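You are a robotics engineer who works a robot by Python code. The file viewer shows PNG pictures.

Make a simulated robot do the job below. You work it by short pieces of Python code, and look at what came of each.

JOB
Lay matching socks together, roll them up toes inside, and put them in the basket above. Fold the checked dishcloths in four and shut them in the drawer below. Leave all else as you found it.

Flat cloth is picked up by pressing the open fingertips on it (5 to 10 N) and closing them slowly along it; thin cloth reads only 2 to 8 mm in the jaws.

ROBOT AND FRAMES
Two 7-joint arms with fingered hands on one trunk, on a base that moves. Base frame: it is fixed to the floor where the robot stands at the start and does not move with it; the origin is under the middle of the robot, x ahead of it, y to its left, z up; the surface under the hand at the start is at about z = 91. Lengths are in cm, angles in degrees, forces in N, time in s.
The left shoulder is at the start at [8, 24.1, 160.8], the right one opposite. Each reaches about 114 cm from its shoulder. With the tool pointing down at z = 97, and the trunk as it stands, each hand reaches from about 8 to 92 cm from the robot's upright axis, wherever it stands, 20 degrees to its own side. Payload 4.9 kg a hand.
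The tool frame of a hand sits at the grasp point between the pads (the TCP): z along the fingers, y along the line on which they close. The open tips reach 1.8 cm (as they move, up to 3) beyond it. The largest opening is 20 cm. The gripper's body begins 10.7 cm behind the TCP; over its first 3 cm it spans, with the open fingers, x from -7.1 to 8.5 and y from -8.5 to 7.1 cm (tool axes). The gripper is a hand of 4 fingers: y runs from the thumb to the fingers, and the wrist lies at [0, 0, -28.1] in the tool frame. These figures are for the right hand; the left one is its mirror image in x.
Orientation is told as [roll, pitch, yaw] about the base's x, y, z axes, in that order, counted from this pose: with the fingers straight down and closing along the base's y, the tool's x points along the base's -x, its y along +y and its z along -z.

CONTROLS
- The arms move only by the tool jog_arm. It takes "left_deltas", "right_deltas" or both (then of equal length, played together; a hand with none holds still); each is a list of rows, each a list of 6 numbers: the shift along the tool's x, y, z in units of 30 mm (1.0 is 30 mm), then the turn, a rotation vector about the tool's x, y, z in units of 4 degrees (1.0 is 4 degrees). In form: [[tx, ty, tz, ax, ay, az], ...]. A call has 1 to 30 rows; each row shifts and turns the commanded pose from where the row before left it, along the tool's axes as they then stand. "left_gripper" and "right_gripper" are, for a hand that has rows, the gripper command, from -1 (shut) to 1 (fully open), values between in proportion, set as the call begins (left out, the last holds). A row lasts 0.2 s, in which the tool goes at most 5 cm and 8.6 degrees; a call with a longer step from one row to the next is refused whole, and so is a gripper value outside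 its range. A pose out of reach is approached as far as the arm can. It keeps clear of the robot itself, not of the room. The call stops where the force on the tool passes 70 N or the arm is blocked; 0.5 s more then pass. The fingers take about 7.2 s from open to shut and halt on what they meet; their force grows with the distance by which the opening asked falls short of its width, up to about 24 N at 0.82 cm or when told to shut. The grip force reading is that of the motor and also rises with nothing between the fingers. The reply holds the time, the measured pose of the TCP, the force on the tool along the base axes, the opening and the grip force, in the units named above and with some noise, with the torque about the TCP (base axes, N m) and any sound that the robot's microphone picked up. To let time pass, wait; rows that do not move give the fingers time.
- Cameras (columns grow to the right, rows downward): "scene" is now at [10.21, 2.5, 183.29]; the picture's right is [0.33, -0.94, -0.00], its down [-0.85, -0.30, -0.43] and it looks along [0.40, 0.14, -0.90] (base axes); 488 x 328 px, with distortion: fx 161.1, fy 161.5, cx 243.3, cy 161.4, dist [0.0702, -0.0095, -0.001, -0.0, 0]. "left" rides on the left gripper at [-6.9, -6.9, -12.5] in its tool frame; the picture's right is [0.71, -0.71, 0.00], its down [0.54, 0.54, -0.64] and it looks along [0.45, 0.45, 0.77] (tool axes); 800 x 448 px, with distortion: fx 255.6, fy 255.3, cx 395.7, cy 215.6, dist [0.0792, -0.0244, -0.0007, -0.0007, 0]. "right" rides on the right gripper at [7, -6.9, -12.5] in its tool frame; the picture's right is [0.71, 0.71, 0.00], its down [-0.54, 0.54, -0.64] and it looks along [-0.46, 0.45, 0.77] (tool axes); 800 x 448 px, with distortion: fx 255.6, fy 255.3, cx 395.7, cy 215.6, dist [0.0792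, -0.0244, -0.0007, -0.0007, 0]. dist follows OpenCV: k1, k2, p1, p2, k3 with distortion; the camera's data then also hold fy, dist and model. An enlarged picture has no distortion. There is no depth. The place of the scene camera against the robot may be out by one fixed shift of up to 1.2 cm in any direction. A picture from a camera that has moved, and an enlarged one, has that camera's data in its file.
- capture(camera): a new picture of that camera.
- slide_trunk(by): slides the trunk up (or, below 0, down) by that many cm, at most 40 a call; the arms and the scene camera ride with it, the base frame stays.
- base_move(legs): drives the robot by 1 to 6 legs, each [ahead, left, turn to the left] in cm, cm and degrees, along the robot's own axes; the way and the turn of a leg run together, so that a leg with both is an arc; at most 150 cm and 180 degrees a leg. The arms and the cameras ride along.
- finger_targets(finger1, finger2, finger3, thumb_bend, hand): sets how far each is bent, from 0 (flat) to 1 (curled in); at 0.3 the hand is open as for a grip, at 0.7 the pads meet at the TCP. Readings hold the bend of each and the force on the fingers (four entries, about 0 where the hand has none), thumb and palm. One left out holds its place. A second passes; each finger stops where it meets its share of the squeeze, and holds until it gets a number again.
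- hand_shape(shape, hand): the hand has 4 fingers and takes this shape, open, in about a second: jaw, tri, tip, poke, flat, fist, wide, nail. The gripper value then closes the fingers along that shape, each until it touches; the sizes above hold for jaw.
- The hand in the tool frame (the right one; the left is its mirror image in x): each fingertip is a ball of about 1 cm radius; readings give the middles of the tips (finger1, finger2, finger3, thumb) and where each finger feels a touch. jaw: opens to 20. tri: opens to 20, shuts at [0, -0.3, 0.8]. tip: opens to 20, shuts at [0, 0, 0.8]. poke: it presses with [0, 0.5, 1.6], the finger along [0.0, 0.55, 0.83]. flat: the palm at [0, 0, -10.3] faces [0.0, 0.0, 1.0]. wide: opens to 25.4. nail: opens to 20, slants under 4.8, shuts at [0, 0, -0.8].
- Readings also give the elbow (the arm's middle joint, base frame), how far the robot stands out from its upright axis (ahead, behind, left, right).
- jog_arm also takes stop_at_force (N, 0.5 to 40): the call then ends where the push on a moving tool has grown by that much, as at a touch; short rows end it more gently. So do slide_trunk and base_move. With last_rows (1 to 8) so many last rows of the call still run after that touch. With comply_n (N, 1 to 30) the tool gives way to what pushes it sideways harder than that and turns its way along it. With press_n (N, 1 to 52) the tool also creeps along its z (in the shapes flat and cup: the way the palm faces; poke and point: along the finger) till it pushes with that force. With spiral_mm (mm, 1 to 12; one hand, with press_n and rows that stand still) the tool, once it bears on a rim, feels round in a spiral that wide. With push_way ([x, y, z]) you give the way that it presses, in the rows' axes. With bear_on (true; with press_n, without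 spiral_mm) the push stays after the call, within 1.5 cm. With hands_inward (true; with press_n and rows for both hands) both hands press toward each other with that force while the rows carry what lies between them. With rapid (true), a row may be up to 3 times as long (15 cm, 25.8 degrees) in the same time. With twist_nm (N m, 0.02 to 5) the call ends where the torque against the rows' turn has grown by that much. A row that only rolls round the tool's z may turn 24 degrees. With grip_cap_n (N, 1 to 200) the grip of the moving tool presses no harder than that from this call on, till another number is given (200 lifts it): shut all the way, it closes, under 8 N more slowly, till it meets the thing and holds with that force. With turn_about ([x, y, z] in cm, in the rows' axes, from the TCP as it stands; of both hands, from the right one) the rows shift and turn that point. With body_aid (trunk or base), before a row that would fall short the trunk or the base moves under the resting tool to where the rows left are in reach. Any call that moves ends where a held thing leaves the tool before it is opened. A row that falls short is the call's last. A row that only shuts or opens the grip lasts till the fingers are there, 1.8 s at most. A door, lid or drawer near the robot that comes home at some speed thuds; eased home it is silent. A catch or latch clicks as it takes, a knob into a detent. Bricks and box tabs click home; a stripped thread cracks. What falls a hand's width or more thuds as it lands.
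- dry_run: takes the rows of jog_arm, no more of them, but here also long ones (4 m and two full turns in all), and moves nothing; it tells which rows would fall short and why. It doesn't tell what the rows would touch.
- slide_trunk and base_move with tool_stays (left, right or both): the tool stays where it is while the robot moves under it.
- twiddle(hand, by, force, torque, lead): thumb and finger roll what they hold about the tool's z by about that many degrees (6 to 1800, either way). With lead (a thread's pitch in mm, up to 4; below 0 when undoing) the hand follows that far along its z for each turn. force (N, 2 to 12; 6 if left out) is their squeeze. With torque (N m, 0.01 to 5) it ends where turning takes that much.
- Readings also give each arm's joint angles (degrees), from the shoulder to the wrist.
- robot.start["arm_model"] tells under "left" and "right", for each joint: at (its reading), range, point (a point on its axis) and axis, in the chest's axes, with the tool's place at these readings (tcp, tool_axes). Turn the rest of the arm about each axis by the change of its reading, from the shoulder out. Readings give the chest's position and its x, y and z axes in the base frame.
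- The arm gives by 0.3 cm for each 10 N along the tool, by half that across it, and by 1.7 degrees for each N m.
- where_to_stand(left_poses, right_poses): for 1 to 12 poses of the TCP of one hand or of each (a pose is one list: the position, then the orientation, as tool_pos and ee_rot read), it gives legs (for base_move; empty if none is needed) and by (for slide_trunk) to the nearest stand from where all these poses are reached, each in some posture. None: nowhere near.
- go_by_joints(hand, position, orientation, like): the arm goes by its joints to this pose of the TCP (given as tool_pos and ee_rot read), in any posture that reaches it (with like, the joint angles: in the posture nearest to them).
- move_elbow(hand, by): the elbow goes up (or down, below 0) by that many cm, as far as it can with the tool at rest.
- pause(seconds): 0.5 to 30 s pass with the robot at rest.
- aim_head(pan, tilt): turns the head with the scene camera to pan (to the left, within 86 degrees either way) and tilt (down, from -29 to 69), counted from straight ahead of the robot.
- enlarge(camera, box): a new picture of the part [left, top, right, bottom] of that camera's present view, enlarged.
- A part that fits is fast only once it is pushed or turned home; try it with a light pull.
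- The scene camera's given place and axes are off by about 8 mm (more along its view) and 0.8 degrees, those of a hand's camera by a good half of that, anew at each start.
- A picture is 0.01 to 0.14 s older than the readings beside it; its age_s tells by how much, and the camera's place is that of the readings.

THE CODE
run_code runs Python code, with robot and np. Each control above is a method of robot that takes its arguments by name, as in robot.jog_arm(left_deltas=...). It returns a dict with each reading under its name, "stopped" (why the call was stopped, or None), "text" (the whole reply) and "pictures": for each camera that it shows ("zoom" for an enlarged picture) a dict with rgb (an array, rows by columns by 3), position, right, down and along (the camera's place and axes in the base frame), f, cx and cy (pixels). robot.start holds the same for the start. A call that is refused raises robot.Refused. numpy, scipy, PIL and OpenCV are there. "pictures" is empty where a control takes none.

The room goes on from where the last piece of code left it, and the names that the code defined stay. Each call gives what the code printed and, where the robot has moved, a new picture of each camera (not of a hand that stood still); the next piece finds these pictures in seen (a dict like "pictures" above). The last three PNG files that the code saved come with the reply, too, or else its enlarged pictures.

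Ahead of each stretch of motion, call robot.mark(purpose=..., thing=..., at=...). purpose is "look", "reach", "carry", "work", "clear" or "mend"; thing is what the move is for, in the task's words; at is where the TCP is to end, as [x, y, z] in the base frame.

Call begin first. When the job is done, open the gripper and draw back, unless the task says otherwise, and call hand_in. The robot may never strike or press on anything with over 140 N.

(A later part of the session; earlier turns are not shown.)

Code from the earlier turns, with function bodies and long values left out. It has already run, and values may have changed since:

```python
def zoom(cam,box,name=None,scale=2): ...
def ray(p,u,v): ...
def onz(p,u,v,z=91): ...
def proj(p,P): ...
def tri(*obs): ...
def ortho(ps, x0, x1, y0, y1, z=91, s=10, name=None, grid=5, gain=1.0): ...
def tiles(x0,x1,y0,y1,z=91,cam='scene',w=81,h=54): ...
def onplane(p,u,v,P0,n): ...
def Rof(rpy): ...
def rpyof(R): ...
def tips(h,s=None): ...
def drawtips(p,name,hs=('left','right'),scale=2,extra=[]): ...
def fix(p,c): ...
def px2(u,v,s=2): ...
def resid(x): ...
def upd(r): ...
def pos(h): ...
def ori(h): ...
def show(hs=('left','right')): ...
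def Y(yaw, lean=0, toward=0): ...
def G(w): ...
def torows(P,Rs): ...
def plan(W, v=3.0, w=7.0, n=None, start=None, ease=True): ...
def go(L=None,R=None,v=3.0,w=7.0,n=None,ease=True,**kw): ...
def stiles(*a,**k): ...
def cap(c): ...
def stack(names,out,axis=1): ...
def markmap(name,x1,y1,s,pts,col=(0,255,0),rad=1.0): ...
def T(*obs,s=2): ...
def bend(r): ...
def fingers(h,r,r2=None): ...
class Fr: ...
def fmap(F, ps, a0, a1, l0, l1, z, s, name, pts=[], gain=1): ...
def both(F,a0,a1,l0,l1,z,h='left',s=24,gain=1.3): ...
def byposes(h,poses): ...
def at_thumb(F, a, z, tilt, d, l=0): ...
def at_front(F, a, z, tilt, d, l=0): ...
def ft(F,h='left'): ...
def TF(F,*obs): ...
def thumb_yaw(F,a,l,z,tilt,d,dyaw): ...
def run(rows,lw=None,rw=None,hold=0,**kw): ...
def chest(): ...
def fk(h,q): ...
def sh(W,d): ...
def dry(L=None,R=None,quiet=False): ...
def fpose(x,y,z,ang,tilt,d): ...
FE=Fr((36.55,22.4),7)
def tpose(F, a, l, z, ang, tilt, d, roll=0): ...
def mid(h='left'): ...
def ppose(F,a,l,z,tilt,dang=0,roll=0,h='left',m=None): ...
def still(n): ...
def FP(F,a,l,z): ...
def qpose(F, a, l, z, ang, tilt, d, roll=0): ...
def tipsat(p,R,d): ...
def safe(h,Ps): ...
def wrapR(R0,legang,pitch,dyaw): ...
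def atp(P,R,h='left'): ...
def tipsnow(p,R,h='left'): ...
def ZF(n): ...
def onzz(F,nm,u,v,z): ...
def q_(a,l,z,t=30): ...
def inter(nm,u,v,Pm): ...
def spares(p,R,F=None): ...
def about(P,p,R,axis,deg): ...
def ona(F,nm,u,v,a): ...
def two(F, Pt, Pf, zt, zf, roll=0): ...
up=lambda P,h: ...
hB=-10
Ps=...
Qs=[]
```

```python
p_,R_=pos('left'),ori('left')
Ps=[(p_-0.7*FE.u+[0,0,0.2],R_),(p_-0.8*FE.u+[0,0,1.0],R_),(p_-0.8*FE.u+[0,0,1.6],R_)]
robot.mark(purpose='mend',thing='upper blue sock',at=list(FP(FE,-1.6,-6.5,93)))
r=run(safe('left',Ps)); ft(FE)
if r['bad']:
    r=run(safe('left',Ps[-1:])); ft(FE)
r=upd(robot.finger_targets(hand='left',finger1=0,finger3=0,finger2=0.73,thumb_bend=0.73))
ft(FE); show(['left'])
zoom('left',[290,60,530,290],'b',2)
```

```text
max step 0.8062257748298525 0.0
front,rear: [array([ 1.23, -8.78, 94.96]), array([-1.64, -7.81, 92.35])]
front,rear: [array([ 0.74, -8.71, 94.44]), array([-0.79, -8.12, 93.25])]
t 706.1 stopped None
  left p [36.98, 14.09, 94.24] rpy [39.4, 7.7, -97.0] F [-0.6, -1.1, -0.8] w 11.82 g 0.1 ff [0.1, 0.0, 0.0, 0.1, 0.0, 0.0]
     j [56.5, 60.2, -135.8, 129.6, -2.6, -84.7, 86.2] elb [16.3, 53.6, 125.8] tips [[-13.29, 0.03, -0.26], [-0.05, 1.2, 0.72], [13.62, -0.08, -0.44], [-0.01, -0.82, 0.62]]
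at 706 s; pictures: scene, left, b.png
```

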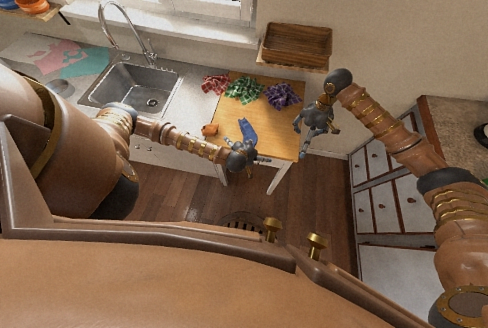

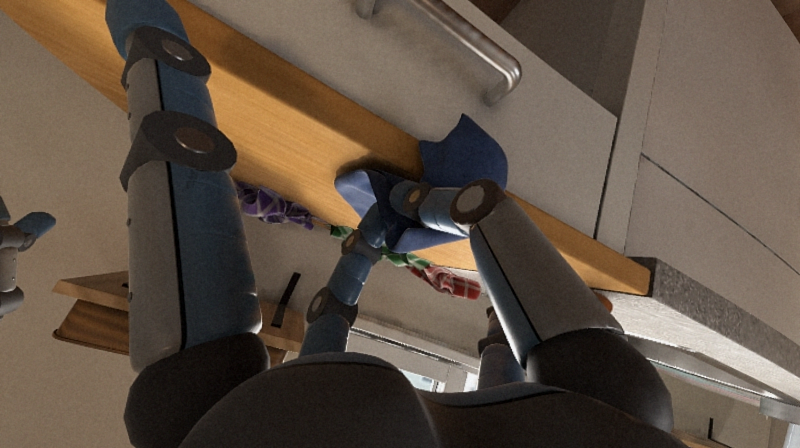

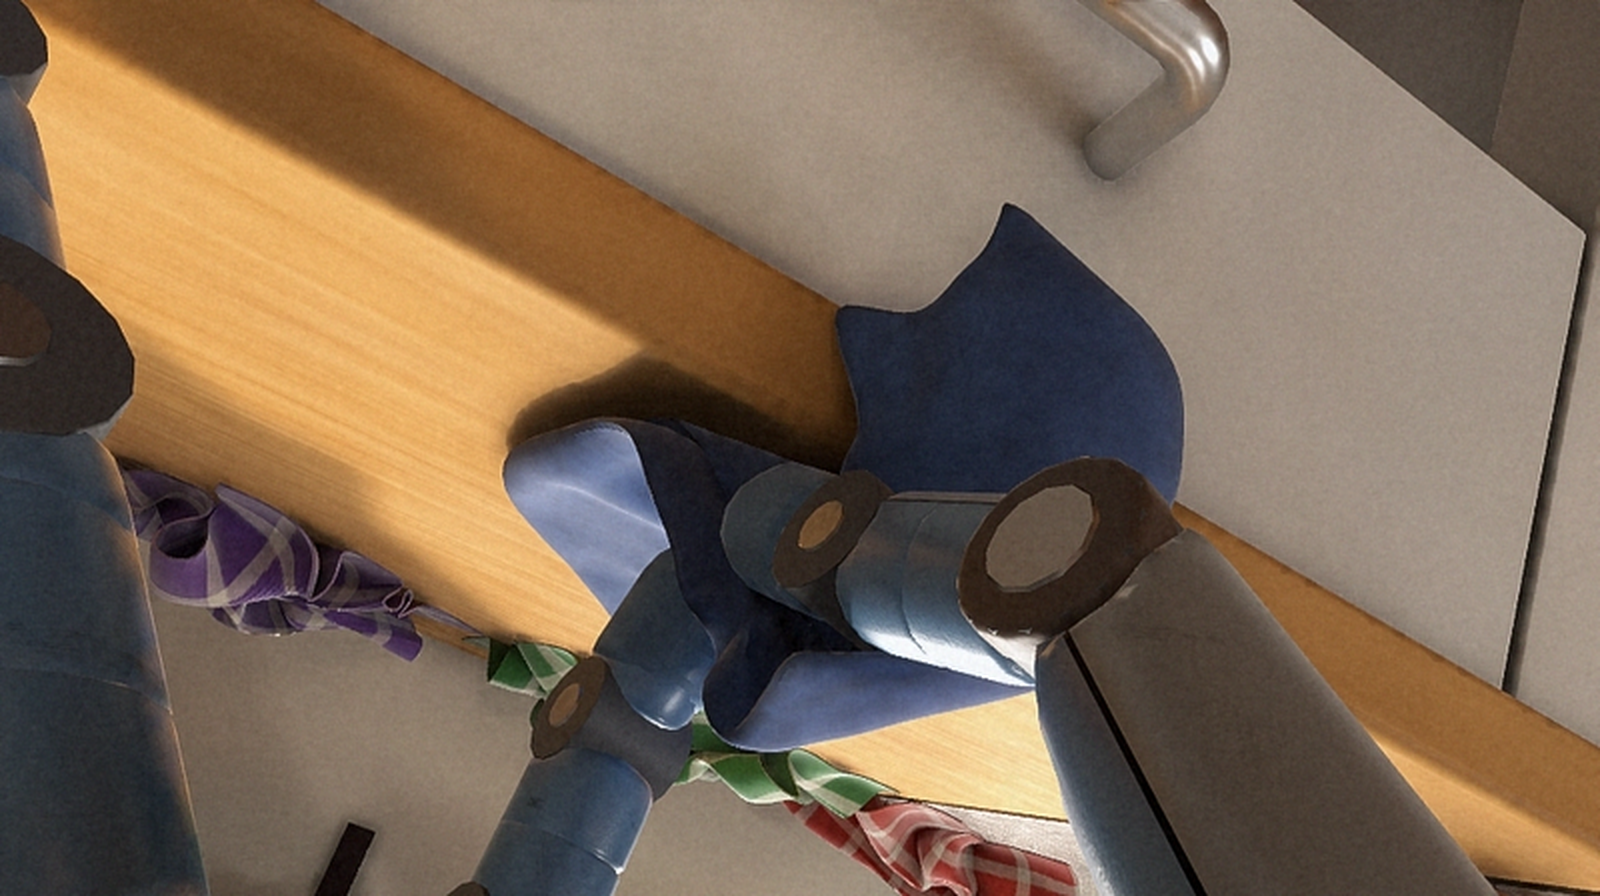

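```python
for nm,(u,v) in dict(L1=(840,310),L2=(1008,205),Lleft=(1180,400),Lleft2=(1175,500),Lr=(850,455),Ledge=(690,422),Uedge=(620,420),Utip=(795,655)).items():
    print(nm,[np.round(ona(FE,'b',u,v,a),1) for a in (2,0,-1,-2,-3)])
fmap(FE,stiles(30,66,2,36),-6,26,-16,6,91.8,30,'o2',tips('left'),1.6)
```

```text
L1 [array([ 2. , -7.6, 87.8]), array([-0. , -8.2, 89. ]), array([-1. , -8.5, 89.6]), array([-2. , -8.7, 90.2]), array([-3. , -9. , 90.9])]
L2 [array([ 2. , -5. , 83.6]), array([ 0. , -5.9, 85.3]), array([-1. , -6.3, 86.1]), array([-2. , -6.7, 87. ]), array([-3. , -7.1, 87.9])]
Lleft [array([ 2. ,  0.5, 85.4]), array([ 0. , -1. , 86.9]), array([-1. , -1.7, 87.7]), array([-2. , -2.5, 88.4]), array([-3. , -3.2, 89.2])]
Lleft2 [array([ 2. ,  1.1, 87.7]), array([-0. , -0.5, 88.9]), array([-1. , -1.2, 89.6]), array([-2. , -2. , 90.2]), array([-3. , -2.8, 90.8])]
Lr [array([ 2. , -6.4, 90.4]), array([ 0. , -7.1, 91.3]), array([-1. , -7.4, 91.8]), array([-2. , -7.8, 92.3]), array([-3. , -8.1, 92.7])]
Ledge [array([ 2. , -9.5, 91.3]), array([ 0. , -9.8, 92.2]), array([ -1. , -10. ,  92.6]), array([ -2. , -10.2,  93. ]), array([ -3. , -10.3,  93.4])]
Uedge [array([  2. , -10.7,  91.9]), array([ -0. , -10.9,  92.7]), array([ -1. , -11. ,  93.1]), array([ -2. , -11.1,  93.4]), array([ -3. , -11.2,  93.8])]
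Utip [array([ 2. , -6. , 94.5]), array([-0. , -6.8, 95. ]), array([-1. , -7.1, 95.2]), array([-2. , -7.5, 95.4]), array([-3. , -7.9, 95.6])]
at 706 s; pictures: o2.png
```

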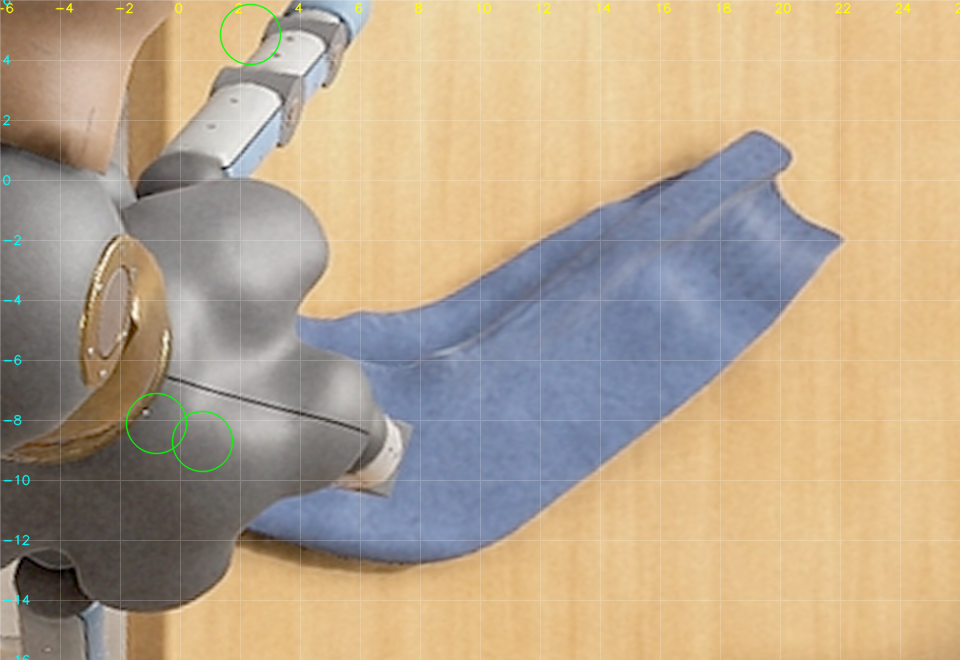

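```python
Ps=[ppose(FE,a,l,z,t,da,ro) for a,l,z,t,da,ro in [(0.0,-7.6,94.3,-39,-16,8),(-0.2,-6.5,94.4,-39,-19,9),(-0.7,-5.5,94.1,-40,-22,10),(-1.3,-4.9,93.6,-40,-24,10),(-1.8,-4.7,93.0,-40,-25,10)]]
print(spares(*Ps[-1]))
if dry(L=Ps):
    r=run(safe('left',Ps)); ft(FE)
    zoom('left',[290,60,530,290],'b',2)
    fmap(FE,stiles(30,66,2,36),-6,26,-16,6,91.8,30,'o2',tips('left'),1.6)
```

```text
[array([ -9.2, -17.3,  91.8]), array([ 2.9,  8.7, 96.9])]
every row is in reach
max step 1.1828519502072365 3.462632249126811
front,rear: [array([-0.99, -5.17, 93.53]), array([-2.36, -4.29, 92.53])]
at 709 s; pictures: scene, left, b.png, o2.png
```

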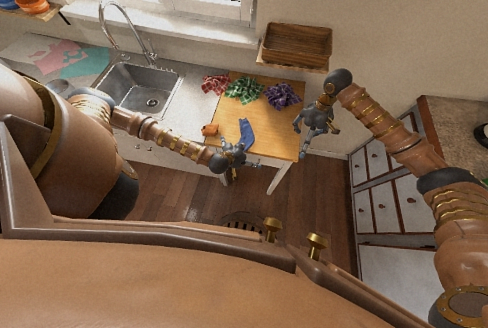

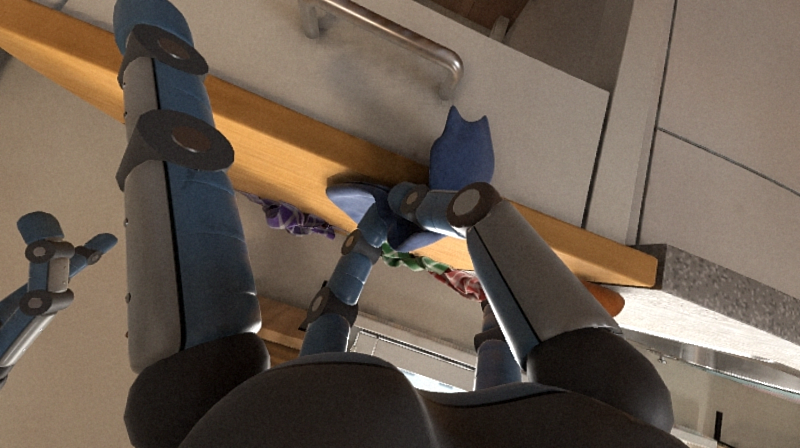

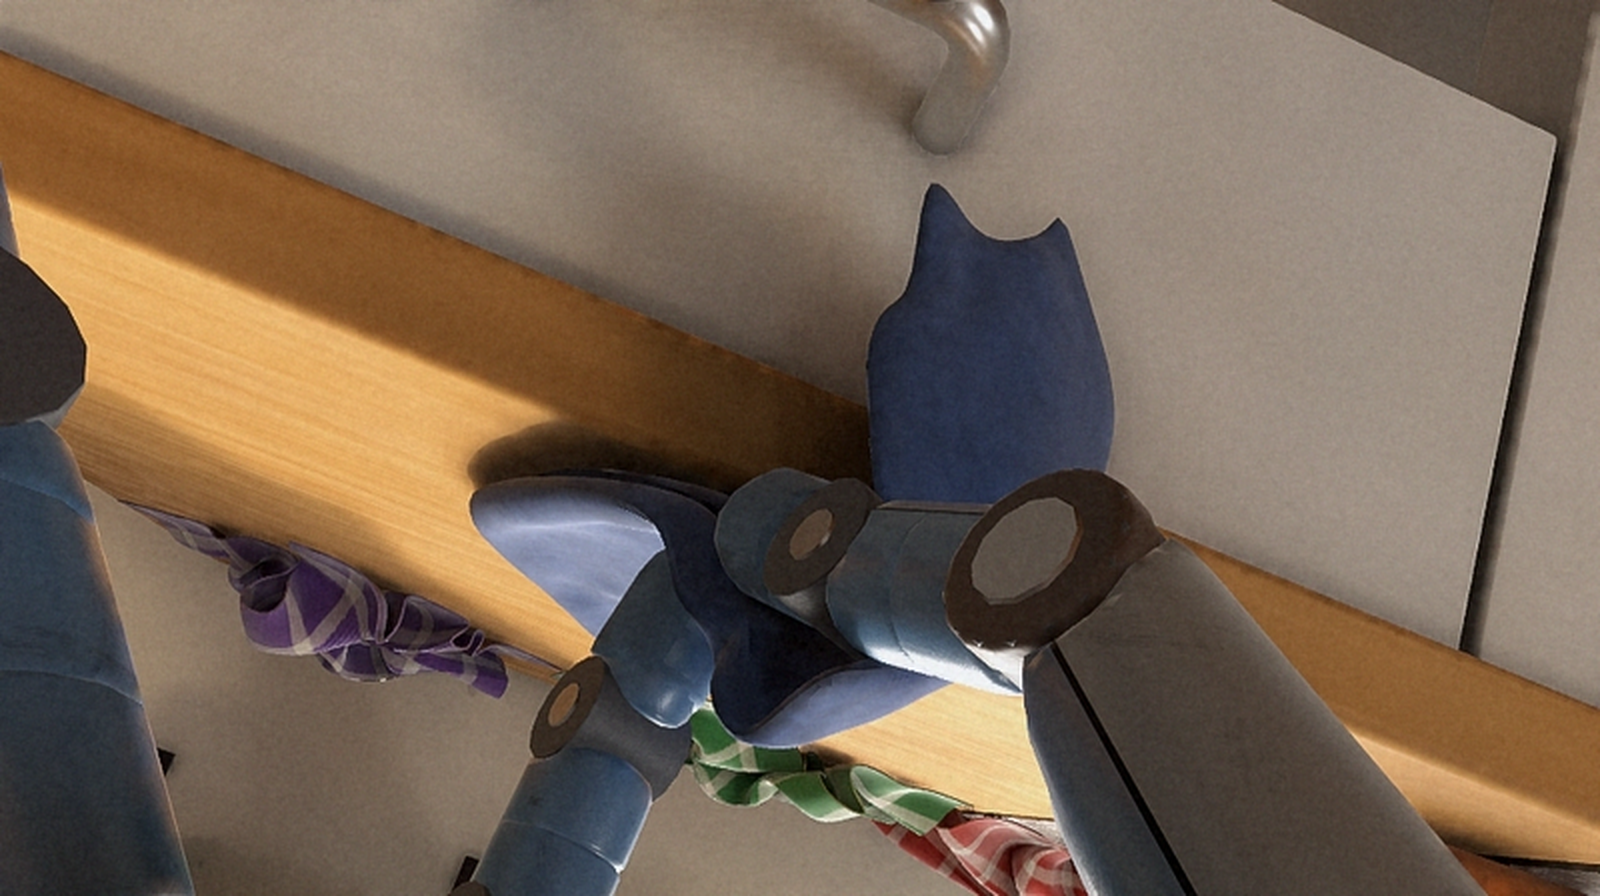

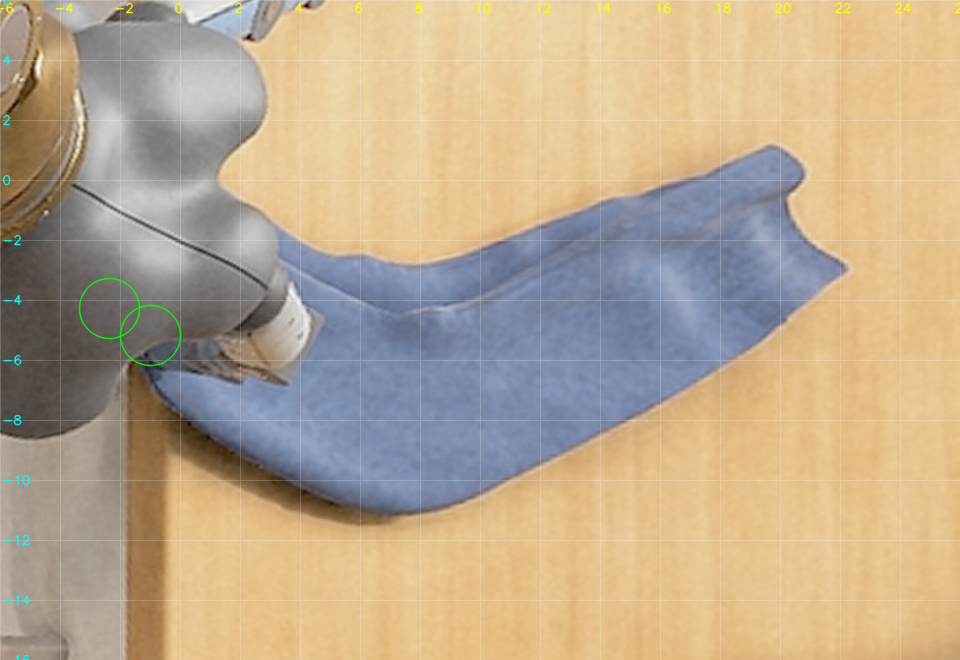

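```python
Ps=[ppose(FE,a,l,z,t,da,ro) for a,l,z,t,da,ro in [(-1.7,-5.5,93.0,-40,-23,10),(-1.55,-6.6,93.0,-40,-20,9),(-1.3,-7.8,93.0,-40,-17,9),(-1.0,-8.9,93.0,-40,-15,8)]]
r=run(safe('left',Ps)); ft(FE)
zoom('left',[290,60,530,290],'c',2)
F0=FE.of(tips('left')[1])
Qs=[]
for i in range(1,14):
    d=min(2.1+0.55*i,9.0); f=min(i/10,1)
    Qs.append(qpose(FE,F0[0]+(1.4-F0[0])*min(i/6,1),F0[1]+0.4*f,F0[2]+0.7*np.sin(np.pi*f*0.8),-8,-40,d,8))
if dry(L=Qs):
    robot.mark(purpose='clear',thing='upper blue sock',at=list(Qs[-1][0]))
    r=run(safe('left',Qs),lw=7.1,hold=1); ft(FE)
    zoom('left',[290,60,530,290],'b',2)
    fmap(FE,stiles(30,66,2,36),-6,26,-16,6,91.8,30,'o2',tips('left'),1.6)
```

```text
max step 1.2581101020176853 3.162241534945674
front,rear: [array([-0.13, -9.16, 93.49]), array([-1.63, -8.53, 92.47])]
every row is in reach
max step 0.38030115986441015 0.6719730485636188
front,rear: [array([ 1.43, -8.8 , 93.93]), array([-5.03, -6.24, 88.16])]
at 714 s; pictures: scene, left, c.png, b.png, o2.png
```

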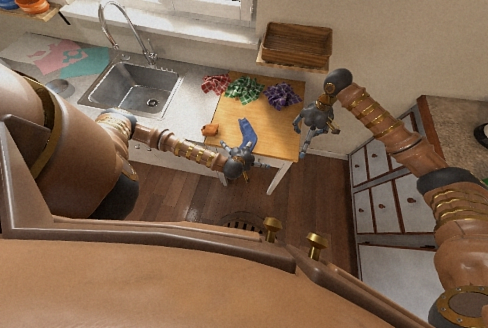

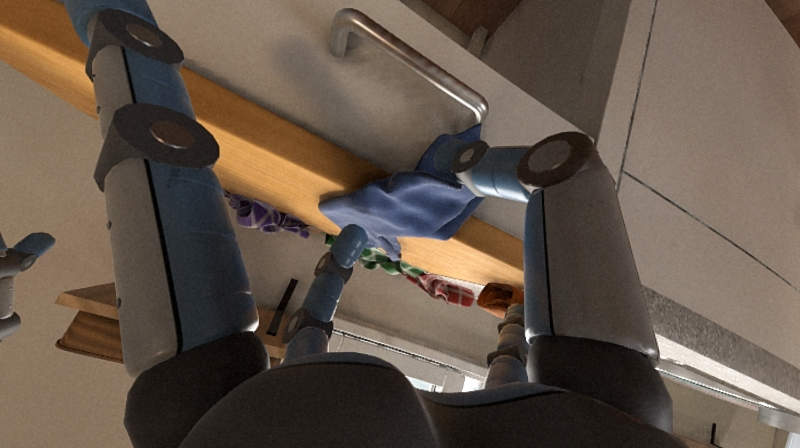

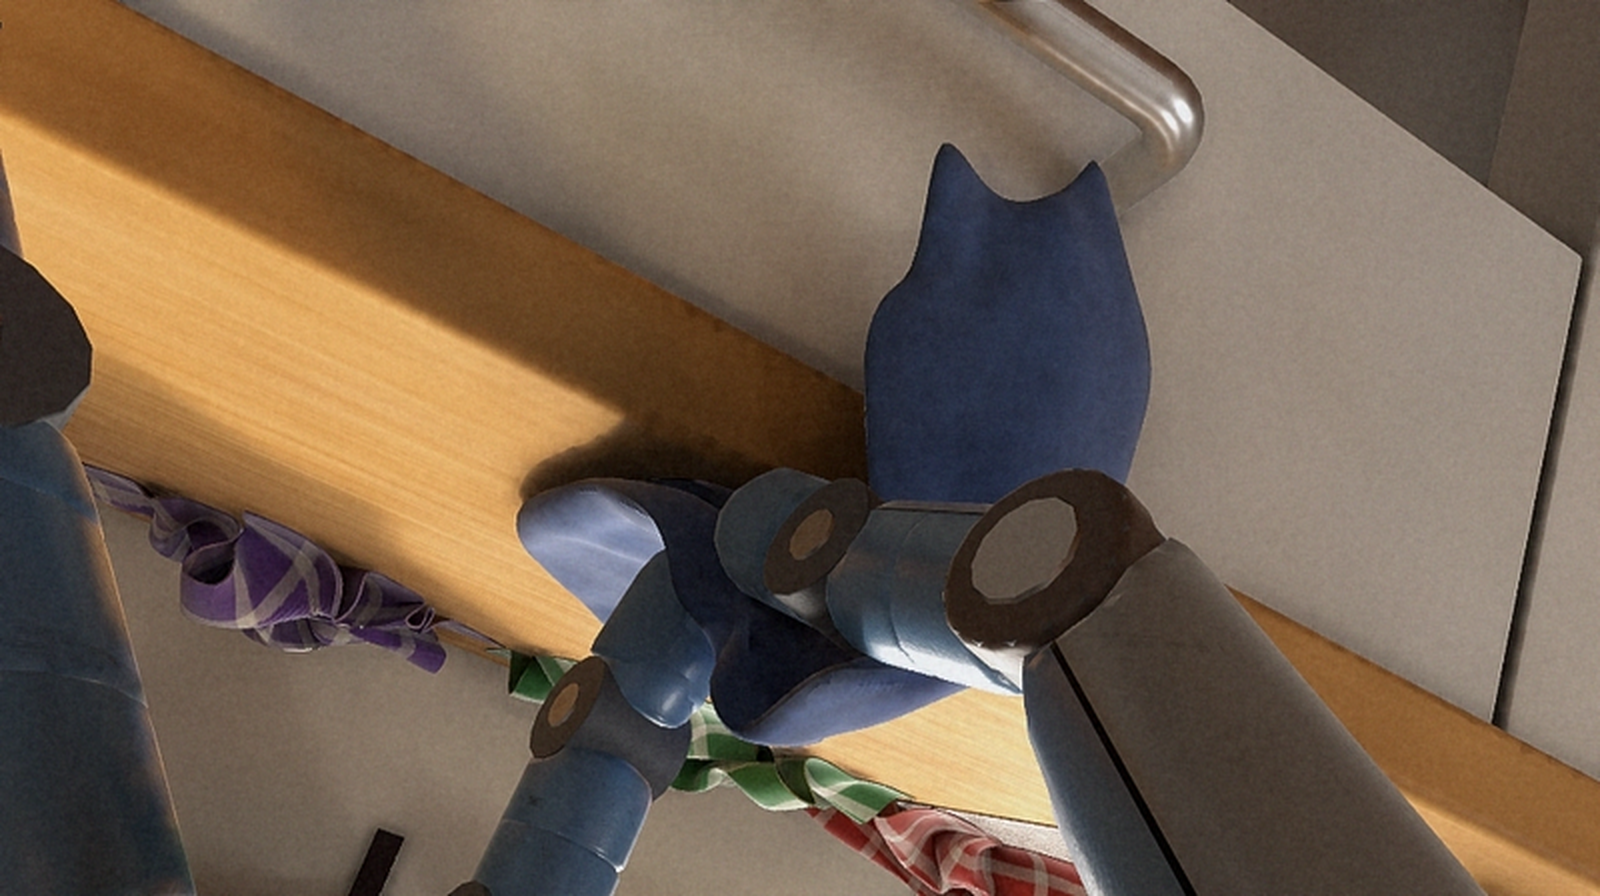

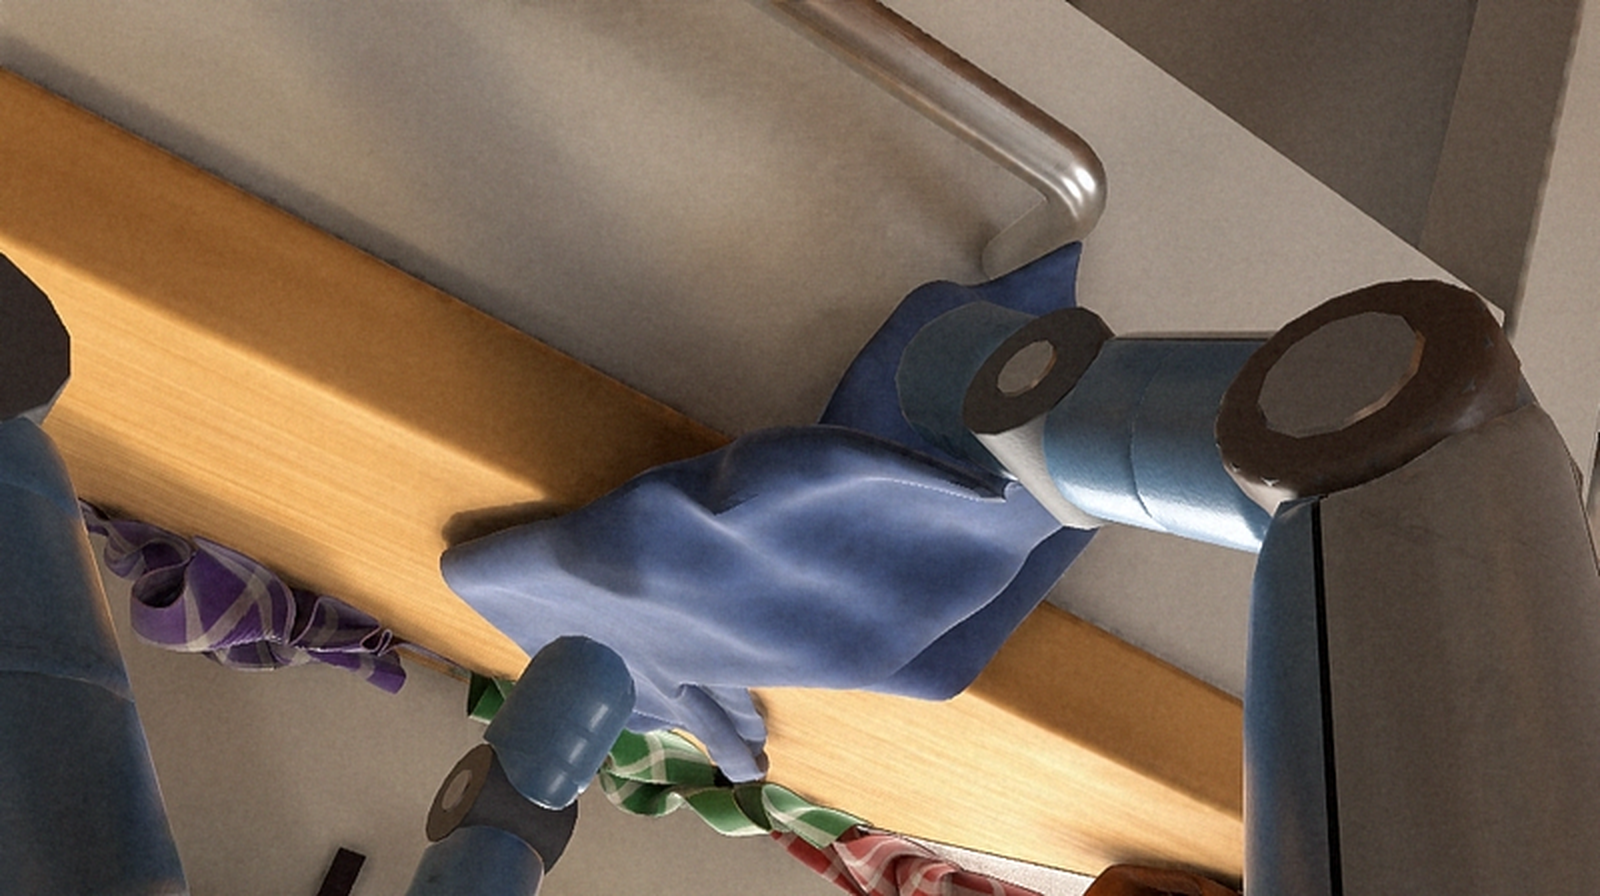

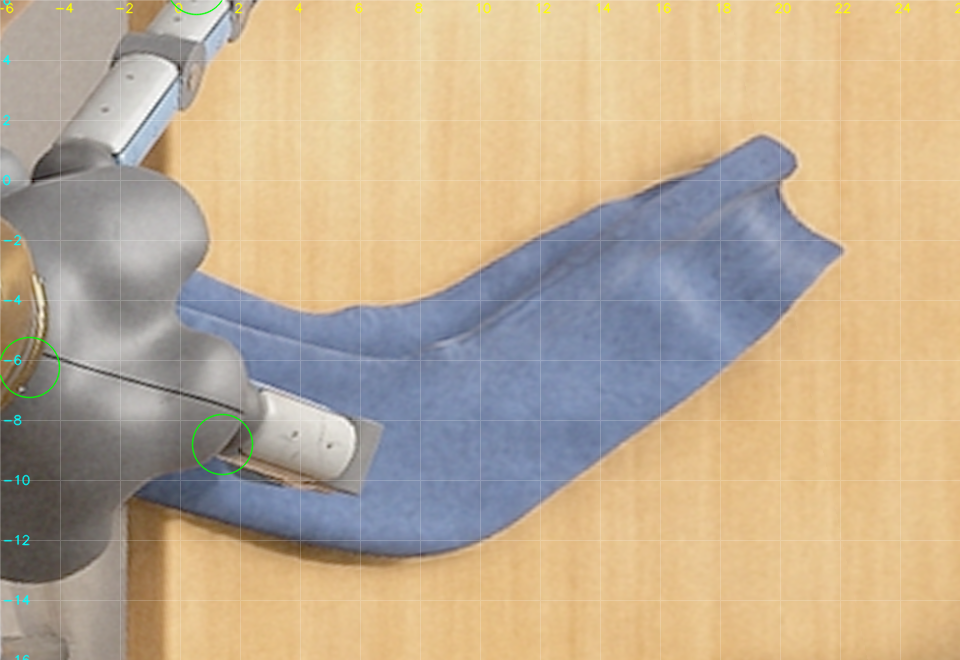

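```python
(Pa,da)=two(FE,(1.1,-10.4),(5.5,-4.9),92.42,92.3)
print(da,spares(*Pa))
W=[tpose(FE,-6.6,-6.2,87.9,-8,-40,9.0,8),tpose(FE,-7.0,-7.0,91.5,5,-28,8.6,5),tpose(FE,-4.0,-8.8,94.8,30,-12,7.6,2),up(Pa,2.4),up(Pa,1.0)]
rows=plan({'left':W},1.7,7.5); print(len(rows['left']))
if dry(L=W+[Pa]):
    robot.mark(purpose='mend',thing='blue socks',at=list(Pa[0]))
    r=go(L=W[:2],v=1.7,w=7.5,ease=False)
    r=go(L=W[2:],v=1.7,w=7.5,lw=da-1.9,ease=False)
    ft(FE); both(FE,-6,26,-16,6,91.7)
    zoom('scene',[232,141,256,161],'c',2)
```

```text
7.044458815267501 [array([ 14.7, -16.7,  94.5]), array([-8.1,  1.5, 94.5])]
16
every row is in reach
front,rear: [array([ 5.52, -5.01, 93.33]), array([  1.08, -10.52,  93.34])]
at 718 s; pictures: scene, left, o.png, c.png
```

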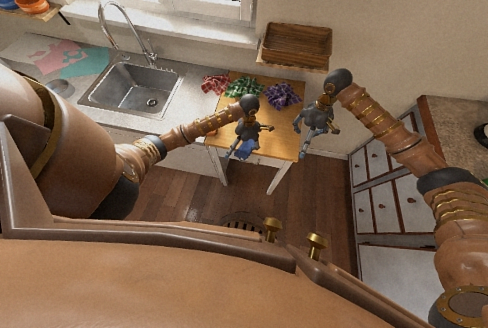

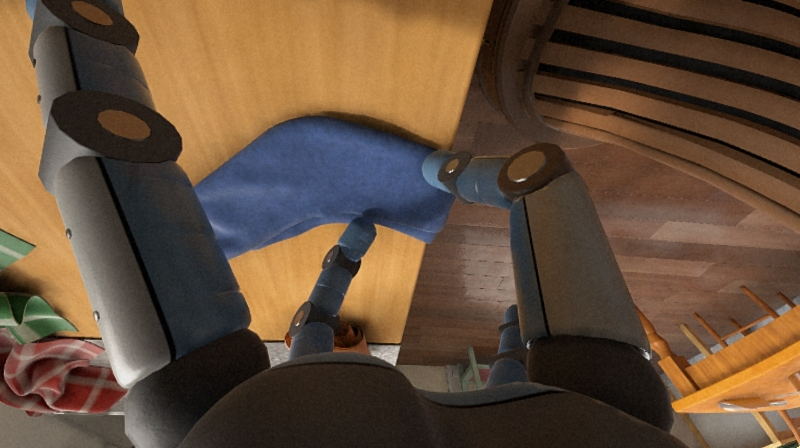

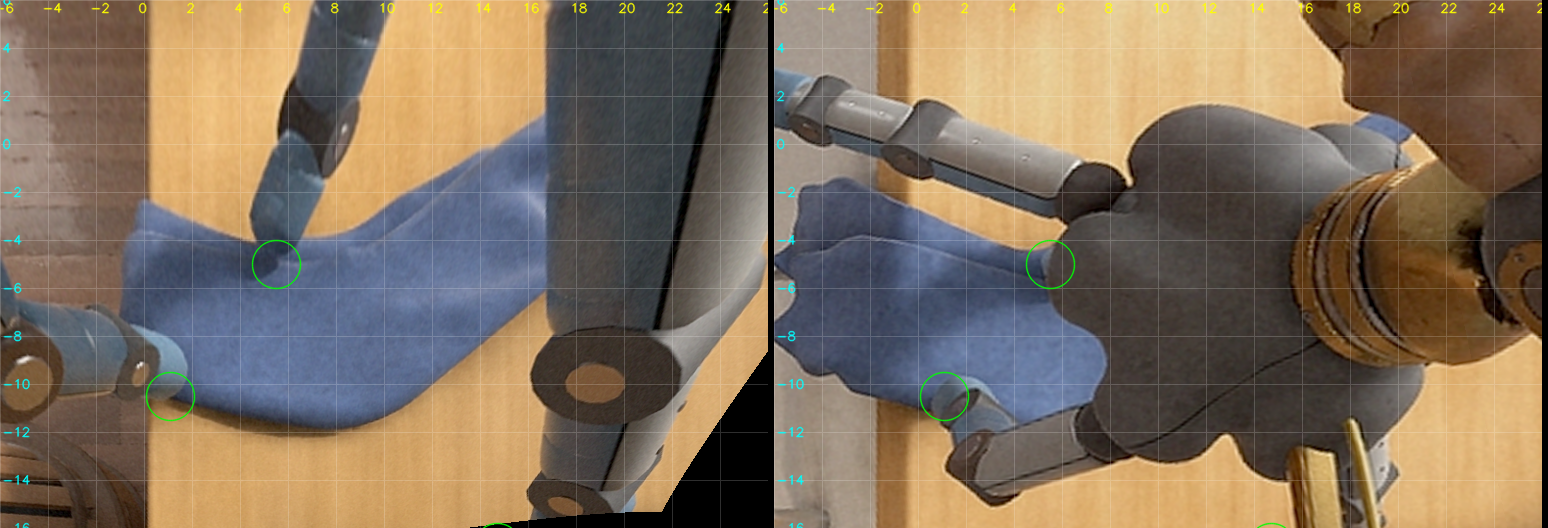

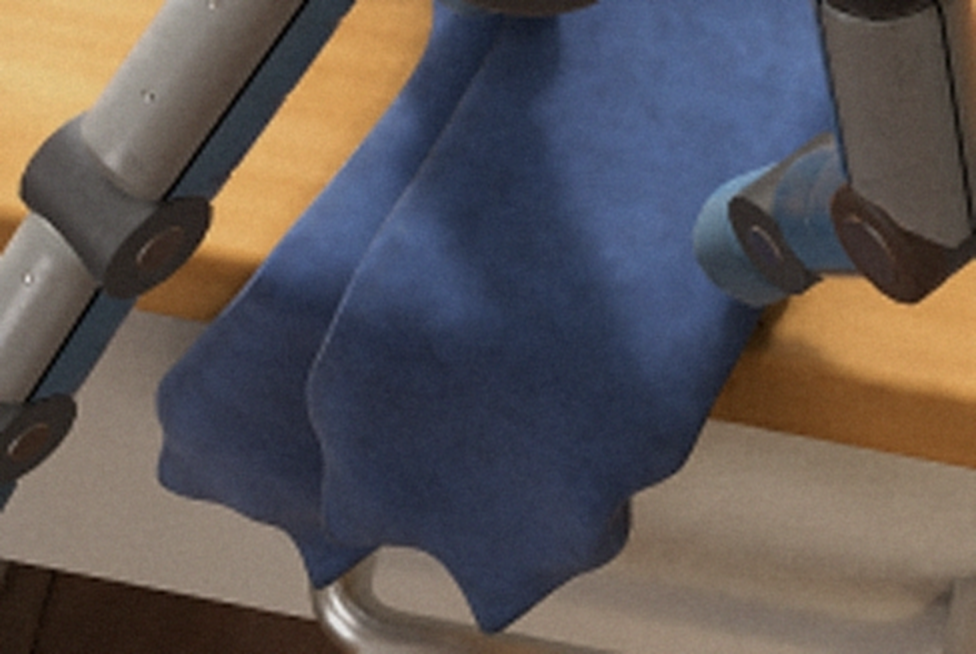

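```python
(Pa,da)=two(FE,(1.2,-10.2),(5.4,-4.55),92.35,92.2)
r=run(safe('left',[up(Pa,0.5),Pa]),hold=2); ft(FE); show(['left'])
Ps=[two(FE,(1.2,-10.2),(5.4+2.7*f,-4.55-0.5*f),92.38,92.2)[0] for f in (0.25,0.55,0.8,1.0)]
db=two(FE,(1.2,-10.2),(8.1,-5.05),92.38,92.2)[1]; print(da,db)
r=run(safe('left',Ps),lw=db-1.9,hold=1); ft(FE); show(['left'])
both(FE,-6,26,-16,6,91.7)
zoom('scene',[232,141,256,161],'c',2)
```

```text
max step 0.6846728340057808 2.1164667106702115
front,rear: [array([ 5.36, -4.55, 92.31]), array([  1.14, -10.23,  92.34])]
t 718.7 stopped None
  left p [40.72, 15.54, 93.16] rpy [-1.0, -0.2, -29.5] F [0.1, -0.4, 4.1] w 5.05 g 0.1 ff [0.1, 0.0, 0.0, 0.0, 0.1, 0.0]
     j [57.7, 39.1, -95.3, 110.4, 40.7, -101.8, 110.2] elb [11.7, 45.5, 115.7] tips [[-14.58, -0.03, -1.28], [-0.01, 3.46, 0.79], [14.7, -0.03, -1.41], [0.01, -3.61, 0.88]]
7.0416617356984705 8.611904551259261
max step 0.4126928792965915 5.182492916903273
front,rear: [array([ 8.47, -4.77, 92.24]), array([  1.27, -10.19,  92.37])]
t 720.3 stopped None
  left p [42.18, 15.48, 93.22] rpy [-0.9, -0.1, -46.2] F [-0.5, 0.9, 5.6] w 6.69 g 0.2 ff [0.0, 0.0, 0.0, 0.1, 0.0, 0.1]
     j [54.6, 43.7, -95.9, 108.0, 44.8, -98.6, 96.1] elb [14.4, 46.6, 118.0] tips [[-14.58, -0.03, -1.28], [0.0, 4.66, 0.91], [14.7, -0.03, -1.41], [-0.03, -4.35, 0.92]]
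at 721 s; pictures: scene, left, o.png, c.png
```

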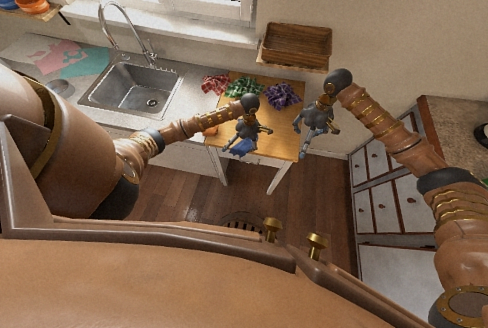

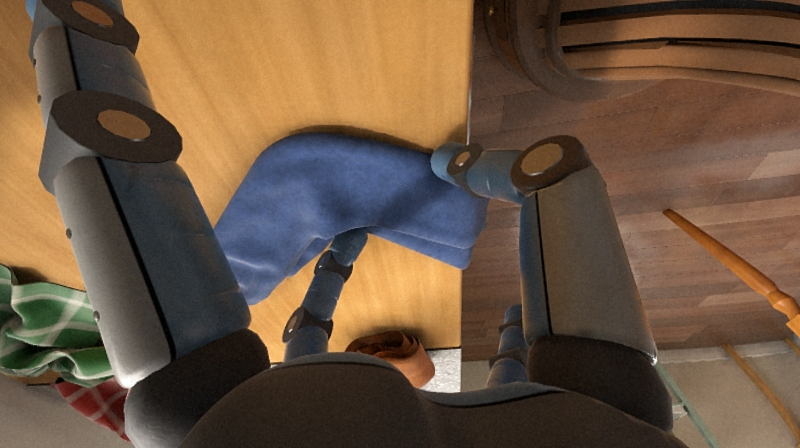

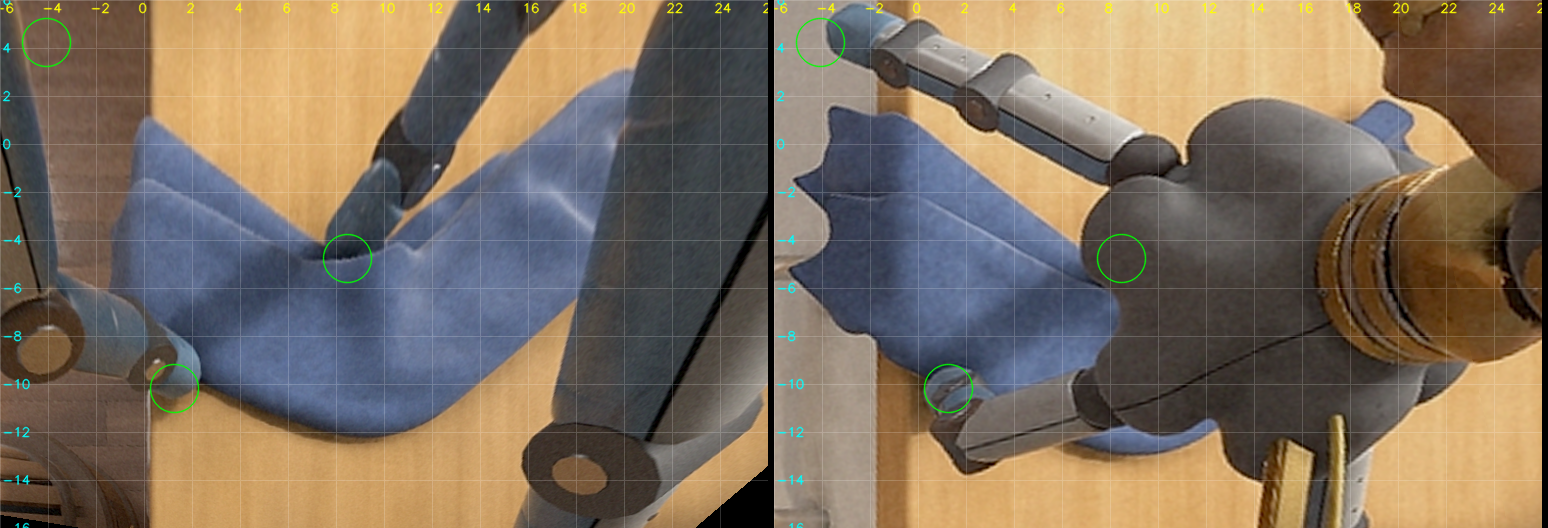

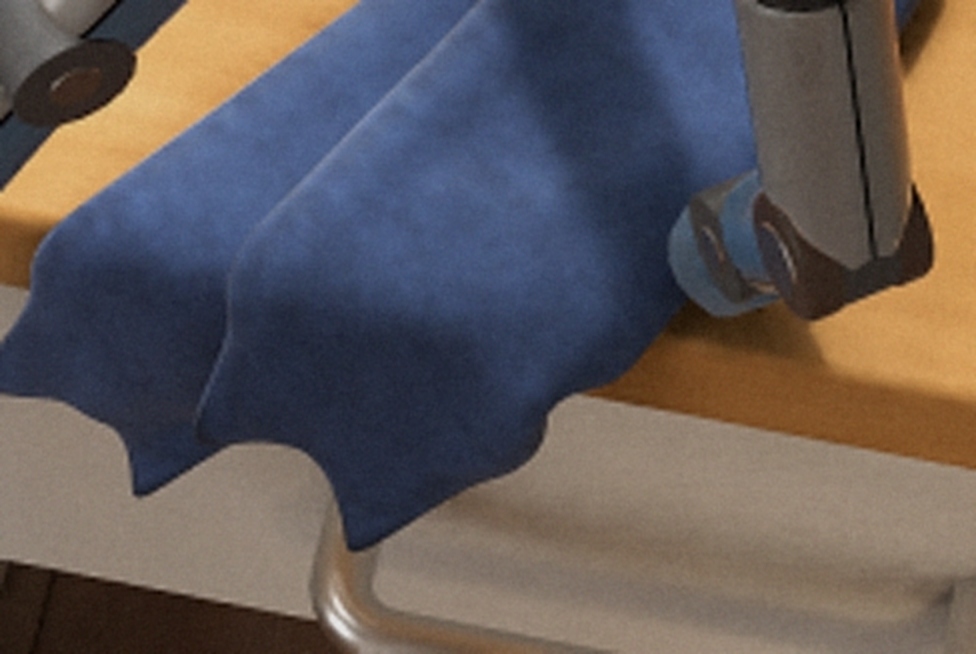

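```python
T0=(1.25,-10.2)
Ps=[two(FE,T0,(8.5,-4.75),92.4,93.2,0)[0],two(FE,T0,(8.0,-4.2),92.42,94.2,0)[0]]
for an in (49,57,65,73,81):
    Ps.append(two(FE,T0,(T0[0]+9.4*np.cos(np.radians(an)),T0[1]+9.4*np.sin(np.radians(an))),92.42,94.3 if an<75 else 93.8,-2)[0])
(Pa,da)=two(FE,T0,(1.6,-0.5),92.35,92.25,-3)
Ps+=[two(FE,T0,(1.75,-0.5),92.38,93.0,-3)[0],Pa]
rows=safe('left',Ps); print(da)
if dry(L=Ps):
    r=run(rows,lw=da-1.9,hold=1); ft(FE); show(['left'])
    both(FE,-6,26,-16,6,91.7)
```

```text
max step 0.685121723266608 8.431150166076755
9.70682749408889
every row is in reach
front,rear: [array([ 1.5 , -0.56, 92.3 ]), array([  1.27, -10.27,  92.36])]
t 723.4 stopped None
  left p [38.54, 17.23, 93.09] rpy [-0.4, -2.9, 5.0] F [-2.1, -0.4, 6.3] w 7.81 g 0.1 ff [0.0, 0.1, 0.1, 0.0, 0.0, 0.0]
     j [67.2, 31.8, -98.7, 116.0, 31.0, -105.1, 138.5] elb [6.0, 43.8, 112.2] tips [[-14.58, -0.03, -1.28], [0.05, 4.82, 0.75], [14.7, -0.03, -1.41], [-0.06, -4.89, 0.77]]
at 723 s; pictures: scene, left, o.png
```

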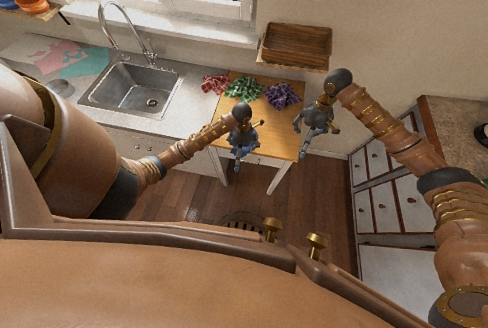

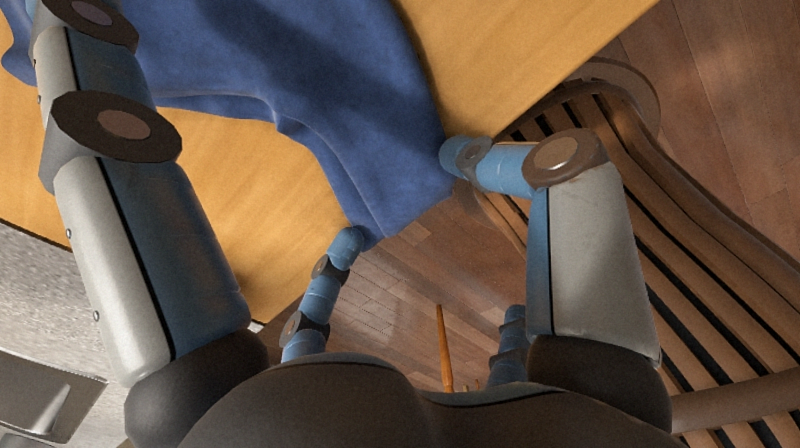

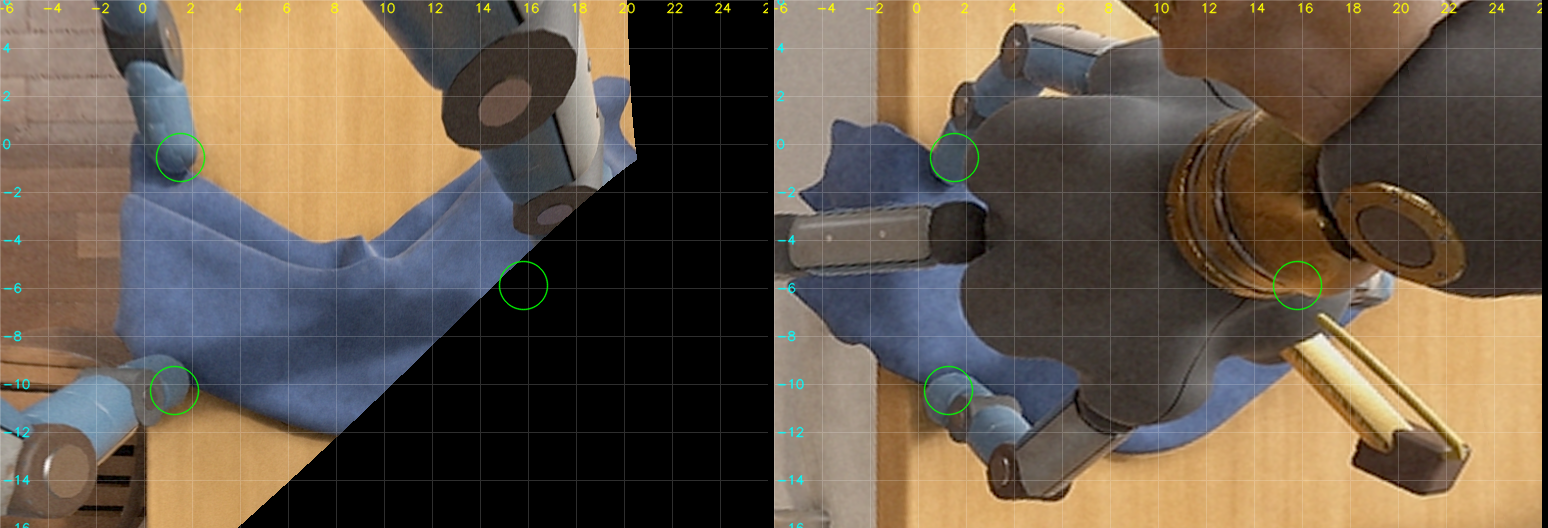

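```python
Ps=[two(FE,T0,(1.55+0.25*f,-0.55-2.2*f),92.38,92.32,-3)[0] for f in (0.25,0.5,0.75,1.0)]
db=two(FE,T0,(1.8,-2.75),92.38,92.32,-3)[1]
r=run(safe('left',Ps),lw=db-1.9,hold=1); ft(FE); show(['left'])
both(FE,-6,26,-16,6,91.7)
```

```text
max step 0.27935018532638417 0.7373783758801203
front,rear: [array([ 1.66, -3.08, 92.41]), array([ 1.18, -9.92, 92.3 ])]
t 724.9 stopped None
  left p [38.74, 16.13, 93.0] rpy [-0.6, -2.5, 3.0] F [-1.0, 0.1, 0.7] w 5.64 g 0.1 ff [0.0, 0.1, 0.0, 0.0, 0.0, 0.1]
     j [65.1, 31.8, -97.6, 115.2, 31.6, -105.1, 137.4] elb [6.8, 43.3, 112.2] tips [[-14.13, 0.04, -0.95], [0.01, 3.43, 0.55], [14.2, 0.02, -0.95], [0.02, -3.43, 0.74]]
at 726 s; pictures: scene, left, o.png
```

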